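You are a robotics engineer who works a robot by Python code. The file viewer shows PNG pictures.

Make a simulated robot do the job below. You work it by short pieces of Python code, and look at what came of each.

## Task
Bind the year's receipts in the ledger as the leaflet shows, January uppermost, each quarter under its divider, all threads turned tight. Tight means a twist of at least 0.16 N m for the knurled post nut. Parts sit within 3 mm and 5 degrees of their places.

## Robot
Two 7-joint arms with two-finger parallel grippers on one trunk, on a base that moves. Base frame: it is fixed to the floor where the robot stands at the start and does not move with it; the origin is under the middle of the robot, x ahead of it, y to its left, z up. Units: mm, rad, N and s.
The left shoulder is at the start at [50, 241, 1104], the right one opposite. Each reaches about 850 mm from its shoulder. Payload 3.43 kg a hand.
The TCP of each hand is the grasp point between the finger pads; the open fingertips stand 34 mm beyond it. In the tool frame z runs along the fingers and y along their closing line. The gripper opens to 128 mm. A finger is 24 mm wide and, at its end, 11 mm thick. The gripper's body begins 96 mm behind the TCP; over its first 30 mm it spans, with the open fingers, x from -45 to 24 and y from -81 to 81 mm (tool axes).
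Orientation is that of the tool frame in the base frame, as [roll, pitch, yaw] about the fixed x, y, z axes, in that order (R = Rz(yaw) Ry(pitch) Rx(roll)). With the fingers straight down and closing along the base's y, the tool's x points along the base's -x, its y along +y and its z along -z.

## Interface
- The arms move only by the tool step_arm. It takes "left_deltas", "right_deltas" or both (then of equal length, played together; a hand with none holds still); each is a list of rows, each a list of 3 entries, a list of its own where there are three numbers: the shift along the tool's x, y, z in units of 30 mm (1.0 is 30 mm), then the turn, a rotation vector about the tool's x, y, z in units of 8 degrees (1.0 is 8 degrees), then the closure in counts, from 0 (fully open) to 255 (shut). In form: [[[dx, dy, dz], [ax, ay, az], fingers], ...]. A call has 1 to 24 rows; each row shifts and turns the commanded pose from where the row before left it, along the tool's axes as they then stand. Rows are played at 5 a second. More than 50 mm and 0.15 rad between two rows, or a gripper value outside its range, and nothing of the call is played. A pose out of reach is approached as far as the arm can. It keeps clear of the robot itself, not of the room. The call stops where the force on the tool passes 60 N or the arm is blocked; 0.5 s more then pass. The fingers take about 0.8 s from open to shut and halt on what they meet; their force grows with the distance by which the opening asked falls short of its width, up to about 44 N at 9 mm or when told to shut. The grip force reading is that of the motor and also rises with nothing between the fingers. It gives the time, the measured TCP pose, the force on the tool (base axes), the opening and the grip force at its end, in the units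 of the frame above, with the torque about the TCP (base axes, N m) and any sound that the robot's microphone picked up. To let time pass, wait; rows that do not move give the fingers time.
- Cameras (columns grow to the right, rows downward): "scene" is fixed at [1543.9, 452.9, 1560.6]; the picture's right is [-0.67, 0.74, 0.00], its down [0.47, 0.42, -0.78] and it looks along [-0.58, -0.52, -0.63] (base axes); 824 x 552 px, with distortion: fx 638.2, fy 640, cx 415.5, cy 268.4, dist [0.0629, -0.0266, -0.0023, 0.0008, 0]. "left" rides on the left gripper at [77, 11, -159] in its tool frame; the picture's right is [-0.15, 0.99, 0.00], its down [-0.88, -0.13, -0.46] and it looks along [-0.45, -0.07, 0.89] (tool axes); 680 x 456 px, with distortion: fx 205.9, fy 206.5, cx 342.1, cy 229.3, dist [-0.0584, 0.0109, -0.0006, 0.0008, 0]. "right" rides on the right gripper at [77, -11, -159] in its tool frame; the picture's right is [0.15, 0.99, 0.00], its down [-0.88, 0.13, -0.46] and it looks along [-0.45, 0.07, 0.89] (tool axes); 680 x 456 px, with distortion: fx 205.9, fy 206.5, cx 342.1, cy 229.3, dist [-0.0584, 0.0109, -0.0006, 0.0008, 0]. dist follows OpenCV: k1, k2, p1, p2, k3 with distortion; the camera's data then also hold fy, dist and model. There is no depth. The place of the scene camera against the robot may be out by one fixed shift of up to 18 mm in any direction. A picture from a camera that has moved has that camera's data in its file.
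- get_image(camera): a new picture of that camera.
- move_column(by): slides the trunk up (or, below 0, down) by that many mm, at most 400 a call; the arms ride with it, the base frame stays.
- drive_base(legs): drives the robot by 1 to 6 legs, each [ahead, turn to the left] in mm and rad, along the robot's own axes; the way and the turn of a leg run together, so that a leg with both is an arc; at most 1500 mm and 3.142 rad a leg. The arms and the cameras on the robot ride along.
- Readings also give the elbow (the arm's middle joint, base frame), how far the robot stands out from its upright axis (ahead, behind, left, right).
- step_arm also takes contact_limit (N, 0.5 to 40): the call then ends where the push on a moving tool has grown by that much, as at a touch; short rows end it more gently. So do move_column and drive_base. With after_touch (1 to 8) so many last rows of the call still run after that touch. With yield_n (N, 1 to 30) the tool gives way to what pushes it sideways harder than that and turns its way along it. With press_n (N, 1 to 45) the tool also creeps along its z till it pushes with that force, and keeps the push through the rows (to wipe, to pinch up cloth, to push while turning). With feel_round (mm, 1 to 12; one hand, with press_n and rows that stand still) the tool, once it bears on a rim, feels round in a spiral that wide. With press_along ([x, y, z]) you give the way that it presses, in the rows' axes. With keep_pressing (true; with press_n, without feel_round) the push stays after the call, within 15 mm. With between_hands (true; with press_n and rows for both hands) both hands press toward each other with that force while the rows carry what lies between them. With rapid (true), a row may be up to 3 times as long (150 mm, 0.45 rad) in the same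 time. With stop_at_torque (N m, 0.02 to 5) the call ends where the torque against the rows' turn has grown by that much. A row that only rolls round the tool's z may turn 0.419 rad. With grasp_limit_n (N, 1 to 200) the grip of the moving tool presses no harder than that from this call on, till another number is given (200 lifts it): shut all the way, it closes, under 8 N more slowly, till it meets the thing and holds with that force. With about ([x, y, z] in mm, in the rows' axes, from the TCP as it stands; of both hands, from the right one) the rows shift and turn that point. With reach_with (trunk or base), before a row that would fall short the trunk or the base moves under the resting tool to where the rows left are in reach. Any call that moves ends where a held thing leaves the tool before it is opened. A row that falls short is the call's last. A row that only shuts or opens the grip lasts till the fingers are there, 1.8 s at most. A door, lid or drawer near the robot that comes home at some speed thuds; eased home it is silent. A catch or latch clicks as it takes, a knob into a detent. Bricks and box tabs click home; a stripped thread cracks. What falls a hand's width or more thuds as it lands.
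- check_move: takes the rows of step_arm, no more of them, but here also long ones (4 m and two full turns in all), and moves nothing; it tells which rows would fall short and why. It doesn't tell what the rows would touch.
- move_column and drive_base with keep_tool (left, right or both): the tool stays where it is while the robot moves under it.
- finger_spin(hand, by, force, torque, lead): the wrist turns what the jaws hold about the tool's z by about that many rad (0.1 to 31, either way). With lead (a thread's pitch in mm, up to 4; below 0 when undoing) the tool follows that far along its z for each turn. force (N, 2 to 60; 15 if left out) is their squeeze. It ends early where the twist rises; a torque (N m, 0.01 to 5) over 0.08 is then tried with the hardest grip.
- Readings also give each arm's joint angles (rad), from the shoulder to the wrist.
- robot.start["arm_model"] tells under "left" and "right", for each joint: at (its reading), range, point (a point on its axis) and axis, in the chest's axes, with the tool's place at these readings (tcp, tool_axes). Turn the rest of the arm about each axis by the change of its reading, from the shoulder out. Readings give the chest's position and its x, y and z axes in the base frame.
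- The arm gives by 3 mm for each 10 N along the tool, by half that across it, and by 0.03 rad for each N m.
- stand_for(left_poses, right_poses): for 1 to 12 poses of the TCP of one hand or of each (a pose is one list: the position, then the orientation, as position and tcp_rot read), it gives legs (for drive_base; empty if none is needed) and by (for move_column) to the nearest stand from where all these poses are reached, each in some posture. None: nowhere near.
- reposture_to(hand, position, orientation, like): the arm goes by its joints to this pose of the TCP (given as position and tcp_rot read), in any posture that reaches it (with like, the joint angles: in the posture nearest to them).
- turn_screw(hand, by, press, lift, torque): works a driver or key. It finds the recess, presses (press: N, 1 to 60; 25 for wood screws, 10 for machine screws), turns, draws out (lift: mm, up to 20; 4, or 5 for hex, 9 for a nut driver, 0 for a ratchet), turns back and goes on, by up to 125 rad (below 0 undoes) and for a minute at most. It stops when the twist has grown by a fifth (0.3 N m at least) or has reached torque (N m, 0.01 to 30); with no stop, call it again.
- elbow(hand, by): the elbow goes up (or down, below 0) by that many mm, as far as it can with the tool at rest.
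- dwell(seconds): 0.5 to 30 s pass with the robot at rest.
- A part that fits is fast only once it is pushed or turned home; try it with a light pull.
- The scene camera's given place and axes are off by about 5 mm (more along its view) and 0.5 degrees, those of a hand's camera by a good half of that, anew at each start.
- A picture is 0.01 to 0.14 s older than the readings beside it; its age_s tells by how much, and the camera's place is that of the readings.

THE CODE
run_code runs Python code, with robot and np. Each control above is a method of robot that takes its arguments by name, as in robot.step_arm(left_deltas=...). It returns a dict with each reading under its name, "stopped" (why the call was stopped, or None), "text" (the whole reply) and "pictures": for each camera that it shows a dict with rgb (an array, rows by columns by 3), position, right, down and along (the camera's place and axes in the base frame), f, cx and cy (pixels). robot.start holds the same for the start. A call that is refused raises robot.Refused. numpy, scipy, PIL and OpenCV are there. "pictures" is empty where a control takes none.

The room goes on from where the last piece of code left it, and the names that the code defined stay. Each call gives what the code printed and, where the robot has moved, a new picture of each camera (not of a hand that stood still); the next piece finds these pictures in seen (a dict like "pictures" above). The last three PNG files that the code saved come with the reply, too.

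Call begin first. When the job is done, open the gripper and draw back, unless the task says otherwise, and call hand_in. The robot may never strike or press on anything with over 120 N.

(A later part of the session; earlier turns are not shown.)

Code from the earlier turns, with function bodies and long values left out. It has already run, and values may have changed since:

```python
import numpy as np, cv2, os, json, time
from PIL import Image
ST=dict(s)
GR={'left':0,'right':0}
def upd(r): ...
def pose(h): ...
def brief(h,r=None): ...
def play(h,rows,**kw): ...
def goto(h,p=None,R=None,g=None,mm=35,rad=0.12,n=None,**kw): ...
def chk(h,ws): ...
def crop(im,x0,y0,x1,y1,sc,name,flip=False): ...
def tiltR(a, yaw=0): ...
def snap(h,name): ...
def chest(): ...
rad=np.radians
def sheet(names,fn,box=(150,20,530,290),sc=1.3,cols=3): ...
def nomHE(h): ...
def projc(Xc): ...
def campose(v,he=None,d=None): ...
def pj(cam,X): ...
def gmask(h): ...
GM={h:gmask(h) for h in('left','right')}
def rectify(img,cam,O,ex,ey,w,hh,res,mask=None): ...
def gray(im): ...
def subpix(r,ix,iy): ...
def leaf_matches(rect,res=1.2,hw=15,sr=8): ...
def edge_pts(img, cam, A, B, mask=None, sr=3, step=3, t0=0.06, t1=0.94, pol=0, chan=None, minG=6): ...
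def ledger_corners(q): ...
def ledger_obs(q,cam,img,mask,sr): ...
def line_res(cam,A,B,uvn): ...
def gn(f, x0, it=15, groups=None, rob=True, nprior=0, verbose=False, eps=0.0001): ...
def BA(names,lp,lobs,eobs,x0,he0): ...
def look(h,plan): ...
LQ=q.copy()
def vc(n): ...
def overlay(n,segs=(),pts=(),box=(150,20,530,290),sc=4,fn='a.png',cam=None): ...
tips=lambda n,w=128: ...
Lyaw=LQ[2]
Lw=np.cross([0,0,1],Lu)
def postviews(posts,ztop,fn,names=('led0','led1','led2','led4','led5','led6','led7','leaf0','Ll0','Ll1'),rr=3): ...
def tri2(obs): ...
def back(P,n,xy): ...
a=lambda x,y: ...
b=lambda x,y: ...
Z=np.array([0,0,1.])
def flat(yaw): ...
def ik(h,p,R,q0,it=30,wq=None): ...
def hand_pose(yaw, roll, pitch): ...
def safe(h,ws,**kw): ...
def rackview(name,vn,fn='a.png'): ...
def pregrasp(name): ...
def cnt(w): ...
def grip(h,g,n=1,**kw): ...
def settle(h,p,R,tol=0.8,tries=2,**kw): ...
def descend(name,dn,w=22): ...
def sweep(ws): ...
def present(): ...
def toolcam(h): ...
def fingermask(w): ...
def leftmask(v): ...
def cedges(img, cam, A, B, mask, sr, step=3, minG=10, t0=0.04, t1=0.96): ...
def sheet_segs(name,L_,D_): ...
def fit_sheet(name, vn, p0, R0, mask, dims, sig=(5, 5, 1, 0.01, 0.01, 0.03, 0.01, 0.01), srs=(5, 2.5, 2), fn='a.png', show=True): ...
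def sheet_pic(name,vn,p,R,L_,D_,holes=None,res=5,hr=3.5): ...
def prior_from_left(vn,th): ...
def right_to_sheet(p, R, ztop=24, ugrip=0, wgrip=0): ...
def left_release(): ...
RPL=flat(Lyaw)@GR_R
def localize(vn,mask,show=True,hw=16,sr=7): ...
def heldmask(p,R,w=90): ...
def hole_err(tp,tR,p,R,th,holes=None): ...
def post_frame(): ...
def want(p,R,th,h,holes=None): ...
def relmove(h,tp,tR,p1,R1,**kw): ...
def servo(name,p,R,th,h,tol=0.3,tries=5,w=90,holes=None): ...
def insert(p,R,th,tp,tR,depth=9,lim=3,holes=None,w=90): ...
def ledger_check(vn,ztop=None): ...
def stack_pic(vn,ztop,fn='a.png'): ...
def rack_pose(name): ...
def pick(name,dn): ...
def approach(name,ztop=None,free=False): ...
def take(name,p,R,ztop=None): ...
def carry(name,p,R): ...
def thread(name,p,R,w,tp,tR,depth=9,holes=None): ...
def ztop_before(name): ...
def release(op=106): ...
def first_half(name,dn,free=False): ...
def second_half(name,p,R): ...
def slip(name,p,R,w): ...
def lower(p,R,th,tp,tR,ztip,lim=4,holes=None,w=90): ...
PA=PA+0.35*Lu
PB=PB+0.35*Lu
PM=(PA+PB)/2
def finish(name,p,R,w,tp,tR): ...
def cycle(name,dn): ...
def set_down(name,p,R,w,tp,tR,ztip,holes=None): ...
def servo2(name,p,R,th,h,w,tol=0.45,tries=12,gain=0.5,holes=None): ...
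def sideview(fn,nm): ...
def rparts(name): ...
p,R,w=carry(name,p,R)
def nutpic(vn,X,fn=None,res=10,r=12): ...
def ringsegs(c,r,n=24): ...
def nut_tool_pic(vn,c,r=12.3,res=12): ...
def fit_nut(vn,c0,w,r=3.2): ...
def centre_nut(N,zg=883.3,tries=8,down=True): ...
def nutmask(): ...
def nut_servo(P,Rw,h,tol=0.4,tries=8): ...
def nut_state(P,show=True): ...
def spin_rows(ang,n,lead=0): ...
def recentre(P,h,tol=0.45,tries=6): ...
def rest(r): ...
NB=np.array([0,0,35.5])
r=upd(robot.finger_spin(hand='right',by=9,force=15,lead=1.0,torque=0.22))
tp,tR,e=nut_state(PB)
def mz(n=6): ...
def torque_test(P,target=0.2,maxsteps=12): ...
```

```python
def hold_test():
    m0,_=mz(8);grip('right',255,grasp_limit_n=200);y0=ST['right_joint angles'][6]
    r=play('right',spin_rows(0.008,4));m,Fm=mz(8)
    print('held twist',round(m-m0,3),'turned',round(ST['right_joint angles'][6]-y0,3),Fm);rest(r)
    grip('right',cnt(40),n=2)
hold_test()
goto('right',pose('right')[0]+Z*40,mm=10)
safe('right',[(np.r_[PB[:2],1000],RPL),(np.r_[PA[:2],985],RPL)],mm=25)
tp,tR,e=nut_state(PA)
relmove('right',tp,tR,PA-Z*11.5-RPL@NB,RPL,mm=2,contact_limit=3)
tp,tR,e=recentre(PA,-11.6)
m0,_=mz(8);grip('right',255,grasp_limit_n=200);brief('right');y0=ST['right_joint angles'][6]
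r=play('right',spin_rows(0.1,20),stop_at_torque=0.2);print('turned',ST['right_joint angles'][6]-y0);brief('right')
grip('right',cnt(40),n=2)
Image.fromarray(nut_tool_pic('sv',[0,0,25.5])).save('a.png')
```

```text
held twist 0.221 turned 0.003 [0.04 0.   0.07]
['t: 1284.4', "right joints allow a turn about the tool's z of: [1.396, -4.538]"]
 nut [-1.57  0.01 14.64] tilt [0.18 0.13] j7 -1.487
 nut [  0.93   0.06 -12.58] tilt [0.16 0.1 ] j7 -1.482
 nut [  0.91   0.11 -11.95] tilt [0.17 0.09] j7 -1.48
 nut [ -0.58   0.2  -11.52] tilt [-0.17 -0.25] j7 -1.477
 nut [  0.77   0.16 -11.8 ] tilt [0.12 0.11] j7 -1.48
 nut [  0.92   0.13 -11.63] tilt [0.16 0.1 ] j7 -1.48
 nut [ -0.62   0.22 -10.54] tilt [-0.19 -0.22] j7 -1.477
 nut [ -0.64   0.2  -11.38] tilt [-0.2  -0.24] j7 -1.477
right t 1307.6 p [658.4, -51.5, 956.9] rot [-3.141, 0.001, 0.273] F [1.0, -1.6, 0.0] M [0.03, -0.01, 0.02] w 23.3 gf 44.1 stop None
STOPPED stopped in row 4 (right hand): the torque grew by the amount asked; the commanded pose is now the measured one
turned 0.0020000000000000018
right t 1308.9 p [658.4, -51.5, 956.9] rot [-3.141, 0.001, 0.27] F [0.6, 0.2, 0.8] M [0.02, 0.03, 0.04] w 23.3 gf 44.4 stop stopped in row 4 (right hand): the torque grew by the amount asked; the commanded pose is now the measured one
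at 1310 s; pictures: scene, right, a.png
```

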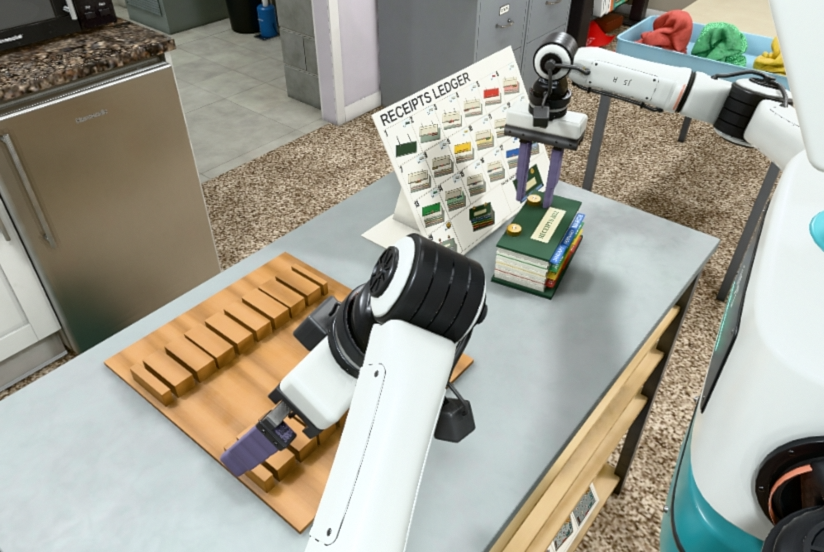

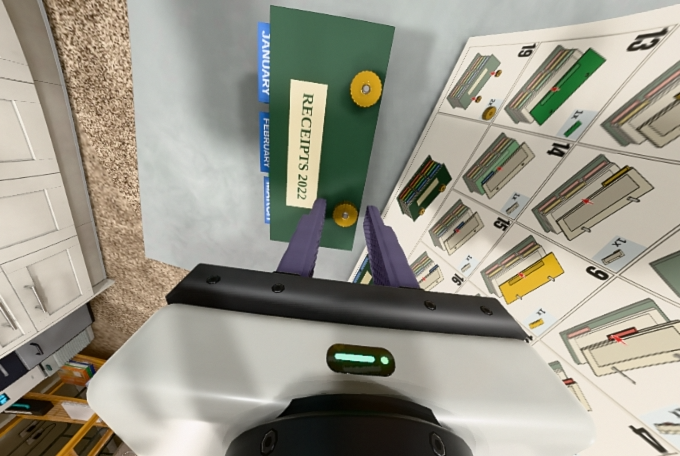

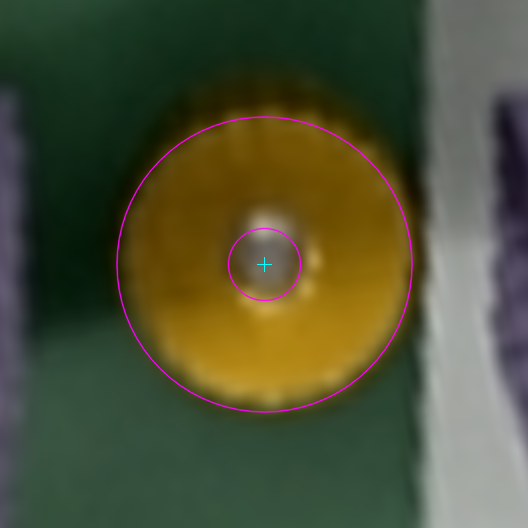

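```python
hold_test()
goto('right',pose('right')[0]+Z*50,mm=10)
GR['right']=0
Rf=tiltR(rad(58),Lyaw)
ws=[(np.array([700,30,1030.]),tiltR(rad(20),rad(-20))),(np.r_[(PM-Lw*45)[:2],985],Rf)]
print(chk('right',ws))
```

```text
held twist 0.178 turned 0.003 [-0.42 -0.1  -0.29]
['t: 1315.6', "right joints allow a turn about the tool's z of: [4.538, -1.396]"]
every row is in reach
at 1322 s; pictures: scene, right
```

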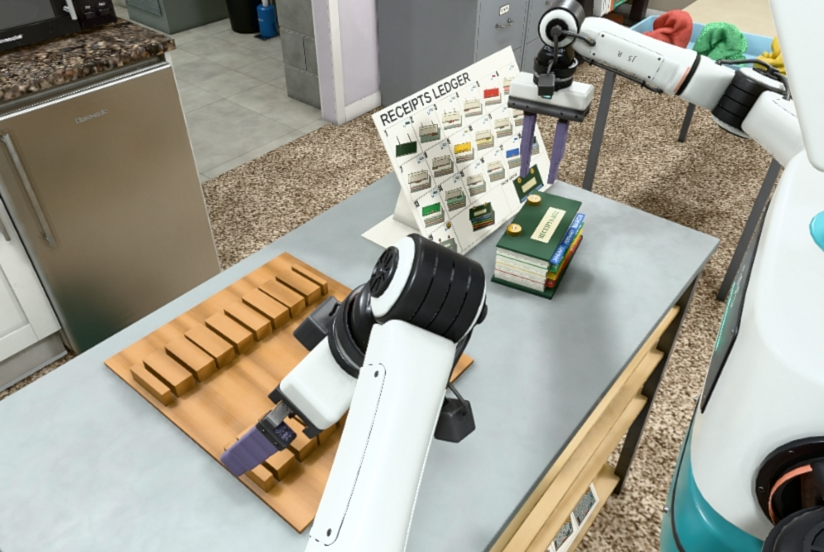

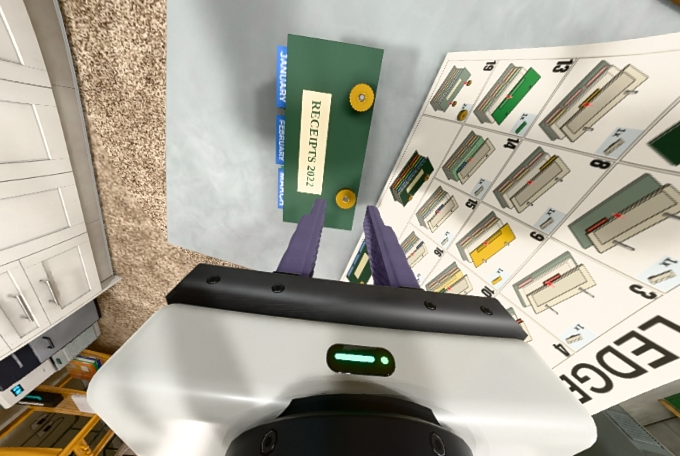

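```python
safe('right',ws,mm=20,rad=0.08)
v=snap('right','front');tp,tR=localize('front',GM['right'])
sg=[]
for P in(PA,PB): sg+=ringsegs(np.r_[P[:2],930],12.3)+ringsegs(np.r_[P[:2],920],12.3)
C=ledger_corners(LQ);sg+=[(C[k],C[(k+1)%4]) for k in range(4)]
im=overlay('front',sg,[PA,PB],box=(200,0,490,210),sc=5,fn=None);Image.fromarray(np.ascontiguousarray(im[::-1,::-1])).save('a.png')
Rf2=tiltR(rad(62),Lyaw)
safe('right',[(np.r_[(PM-Lw*135)[:2],985],Rf2)],mm=20,rad=0.08)
v=snap('right','front2');crop(v['rgb'],230,40,460,220,6,'b.png',True);brief('right')
```

```text
loc n 380 d [-0.03  1.27  0.1   1.99 -1.5   1.37] sd [0.15 0.08 0.17] med 0.05
right t 1329.1 p [673.3, 91.7, 986.2] rot [3.13, 1.076, 1.838] F [0.0, 0.1, -0.8] M [0.0, -0.02, -0.01] w 127.7 gf 0.0 stop None
at 1329 s; pictures: scene, right, a.png, b.png
```

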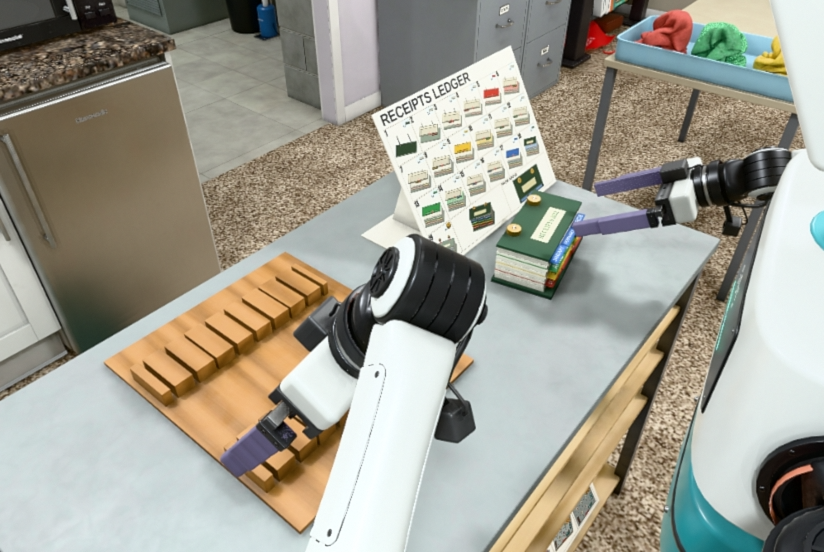

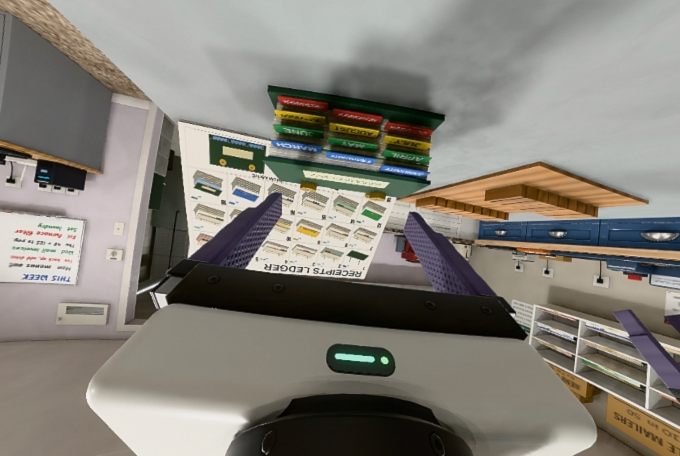

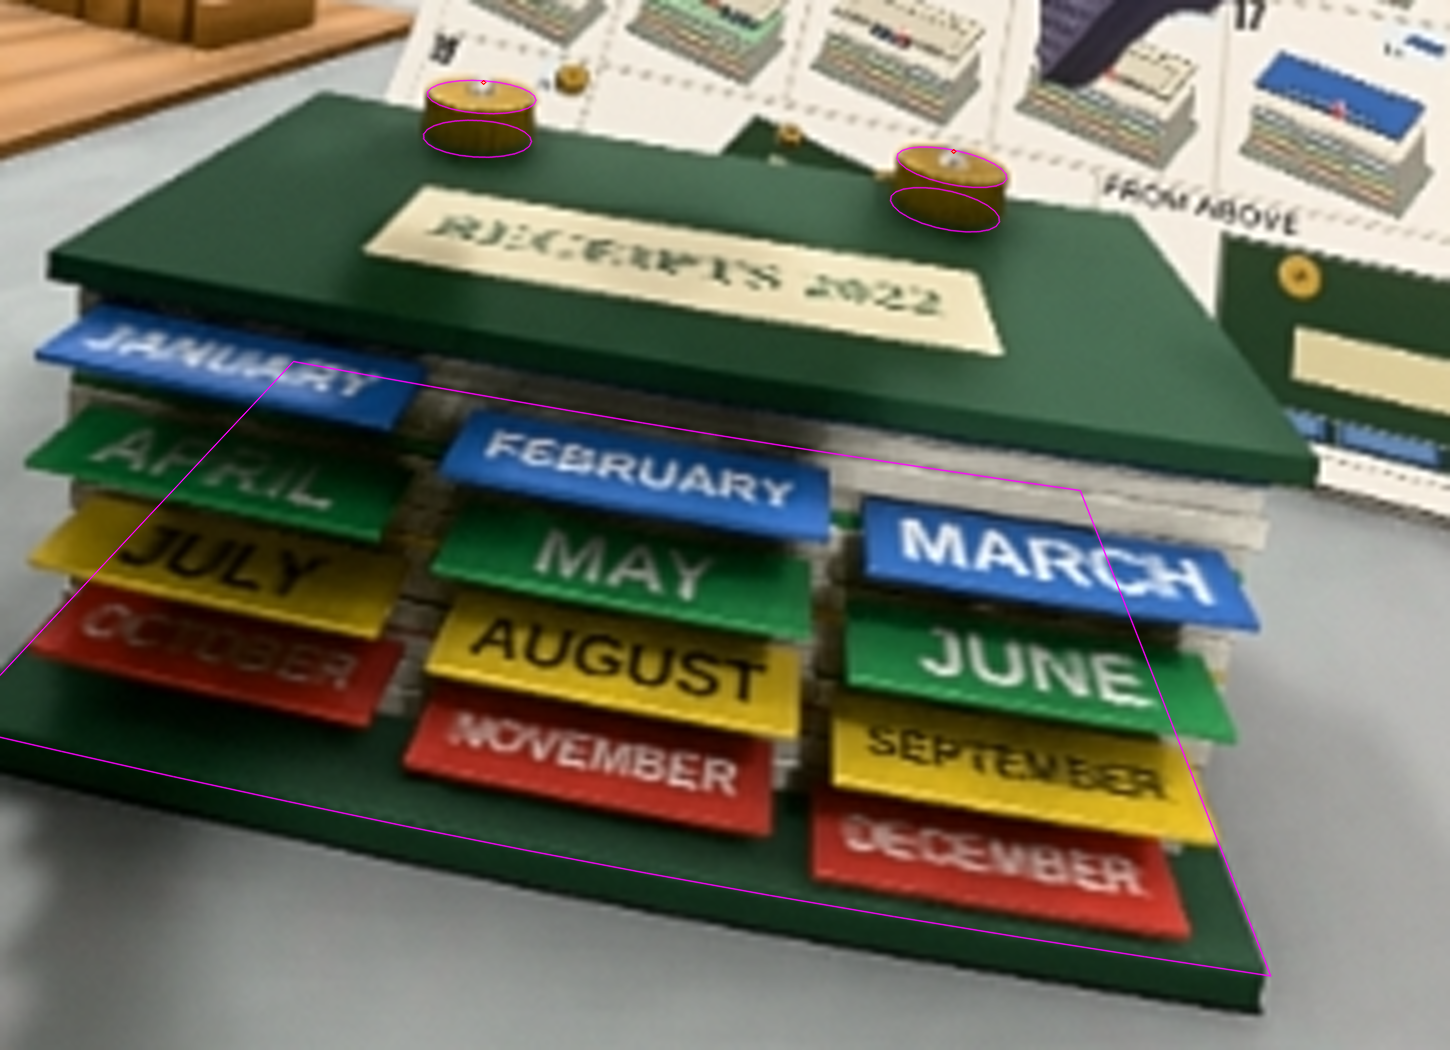

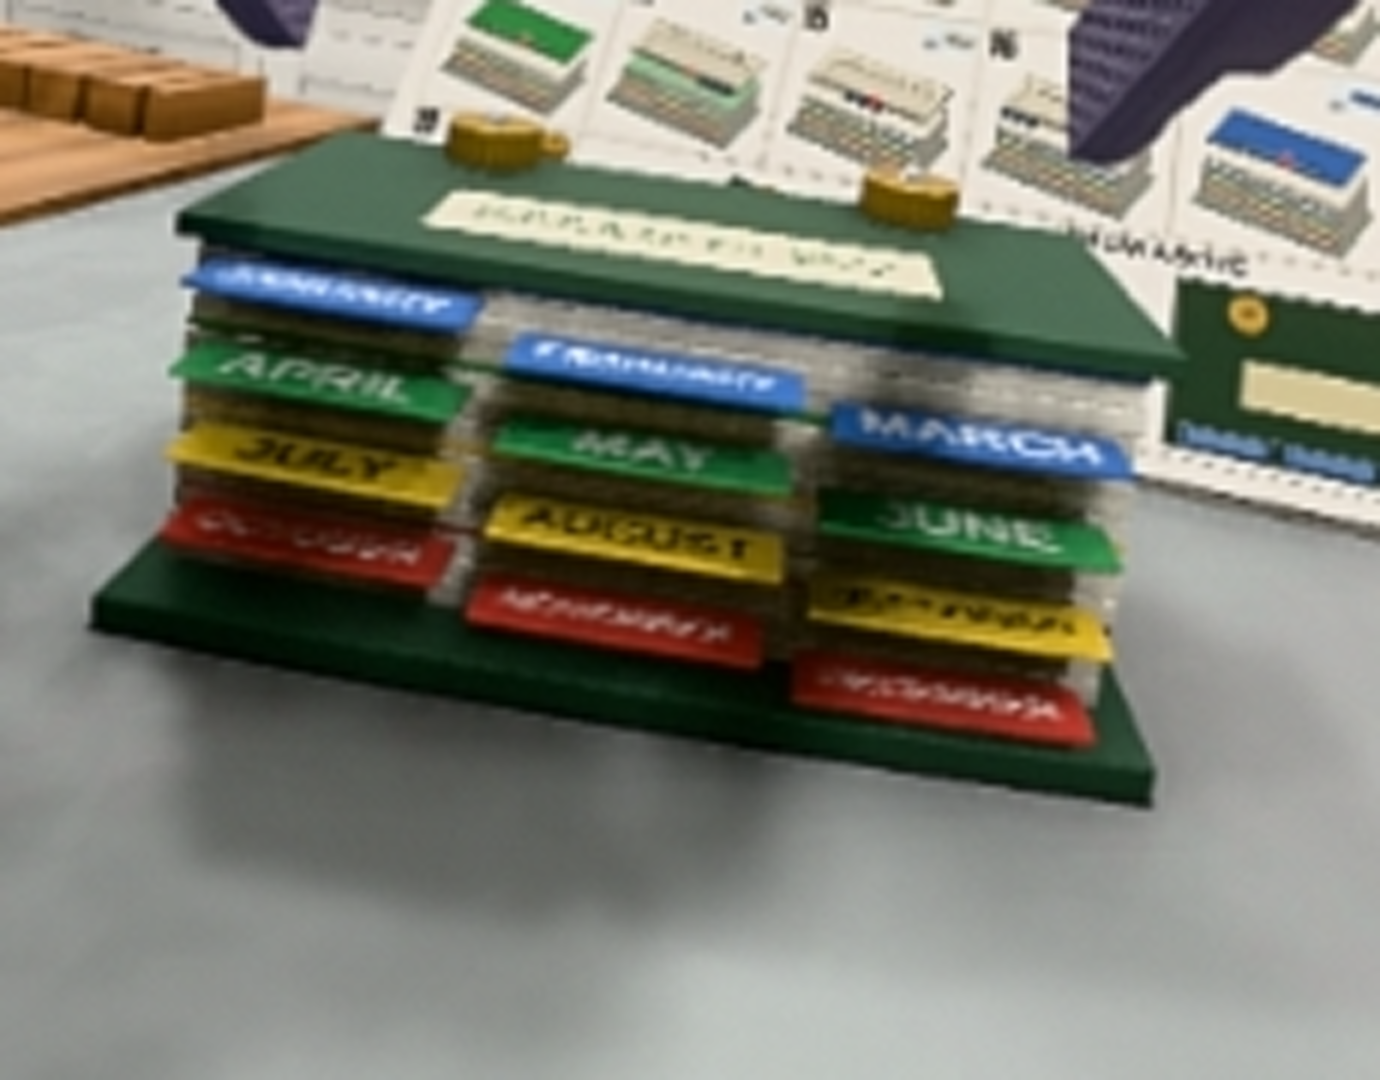

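```python
GR['right']=0;GR['left']=0
safe('right',[(np.array([760,110,1140.]),tiltR(rad(35),rad(10)))],mm=25)
safe('left',[(np.array([1340,150,1180.]),pose('left')[1])],mm=25)
r=upd(robot.dwell(seconds=2));brief('left');brief('right')
p=robot.get_image(camera='scene')['pictures']['scene'];crop(p['rgb'],440,150,640,320,5,'a.png')
```

```text
Traceback (most recent call last):
  File "code91", line 3, in <module>
    safe('right',[(np.array([760,110,1140.]),tiltR(rad(35),rad(10)))],mm=25)
    ~~~~^^^^^^^^^^^^^^^^^^^^^^^^^^^^^^^^^^^^^^^^^^^^^^^^^^^^^^^^^^^^^^^^^^^^
  File "code28", line 5, in safe
    if 'every row' not in t: raise Exception(t)
                             ^^^^^^^^^^^^^^^^^^
Exception: right hand would fall short: row 1, 2 (row 1: joint 4 at its end (1 is at the shoulder); short by 52.0 mm and 0.14 rad; another posture of the arm reaches the last pose; with reach_with the robot looks for a place from which the rows are in reach)
at 1329 s; pictures: scene
```

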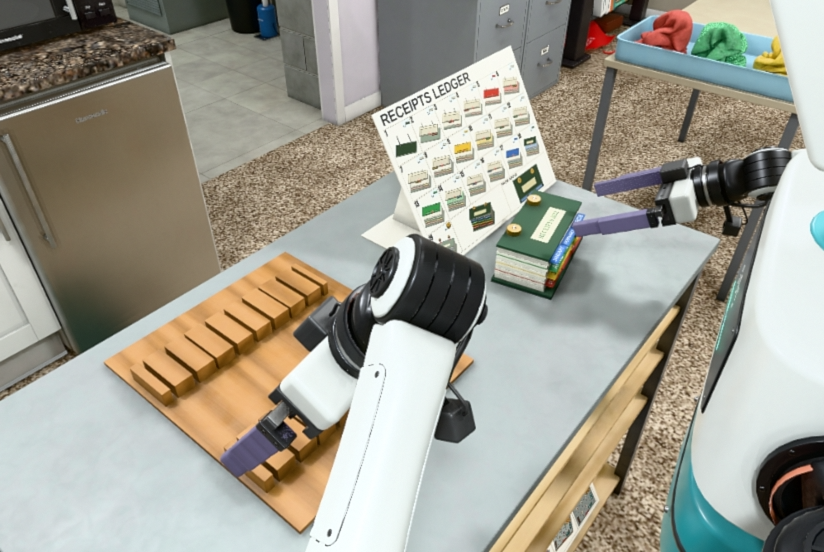

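```python
safe('right',[(np.array([690,60,1140.]),tiltR(rad(25),rad(0)))],mm=25)
t=chk('left',[(np.array([1360,100,1180.]),pose('left')[1])]);print(t)
if 'every row' in t: goto('left',[1360,100,1180.],mm=25)
r=upd(robot.dwell(seconds=2));brief('left');brief('right')
p=robot.get_image(camera='scene')['pictures']['scene'];crop(p['rgb'],440,150,640,320,5,'a.png')
```

```text
every row is in reach
left t 1334.4 p [1360.8, 101.3, 1178.1] rot [-3.137, 0.614, 1.767] F [0.3, 0.6, 1.3] M [-0.01, 0.02, -0.01] w 127.7 gf 0.1 stop None
right t 1334.4 p [690.7, 62.7, 1139.8] rot [3.14, 0.441, 1.565] F [-0.7, -0.3, -1.0] M [0.0, -0.02, 0.03] w 127.7 gf 0.1 stop None
at 1334 s; pictures: scene, right, left, a.png
```

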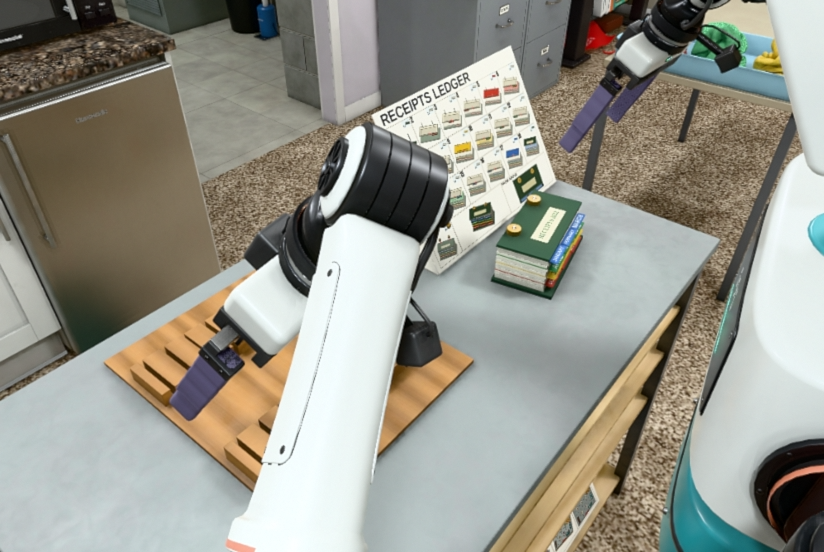

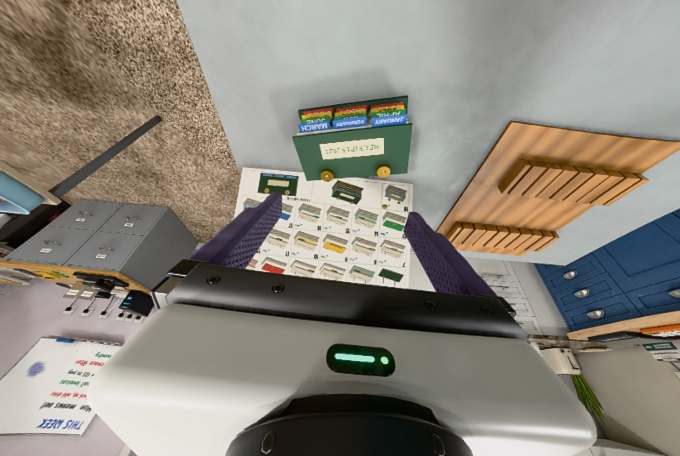

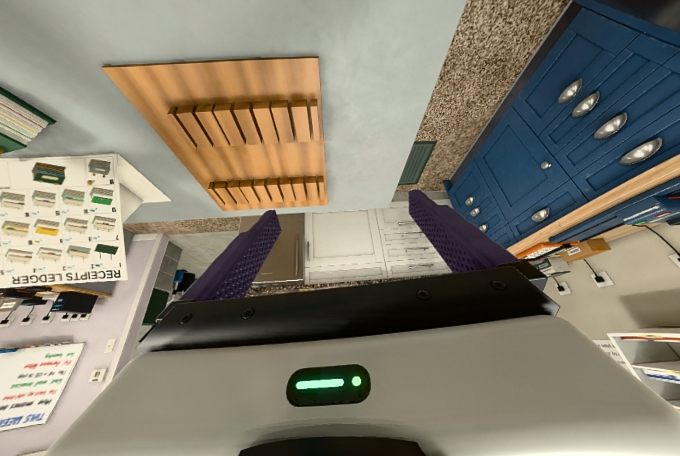

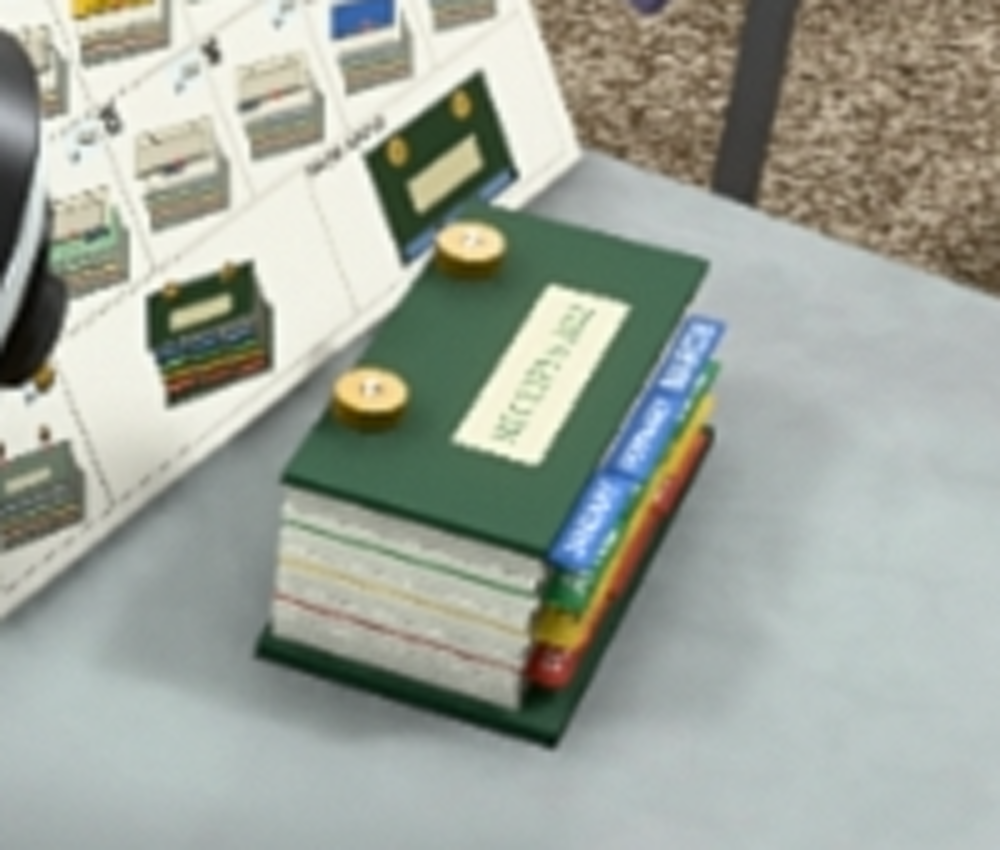

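Request:
hand_in()

```text
Handed in.
```

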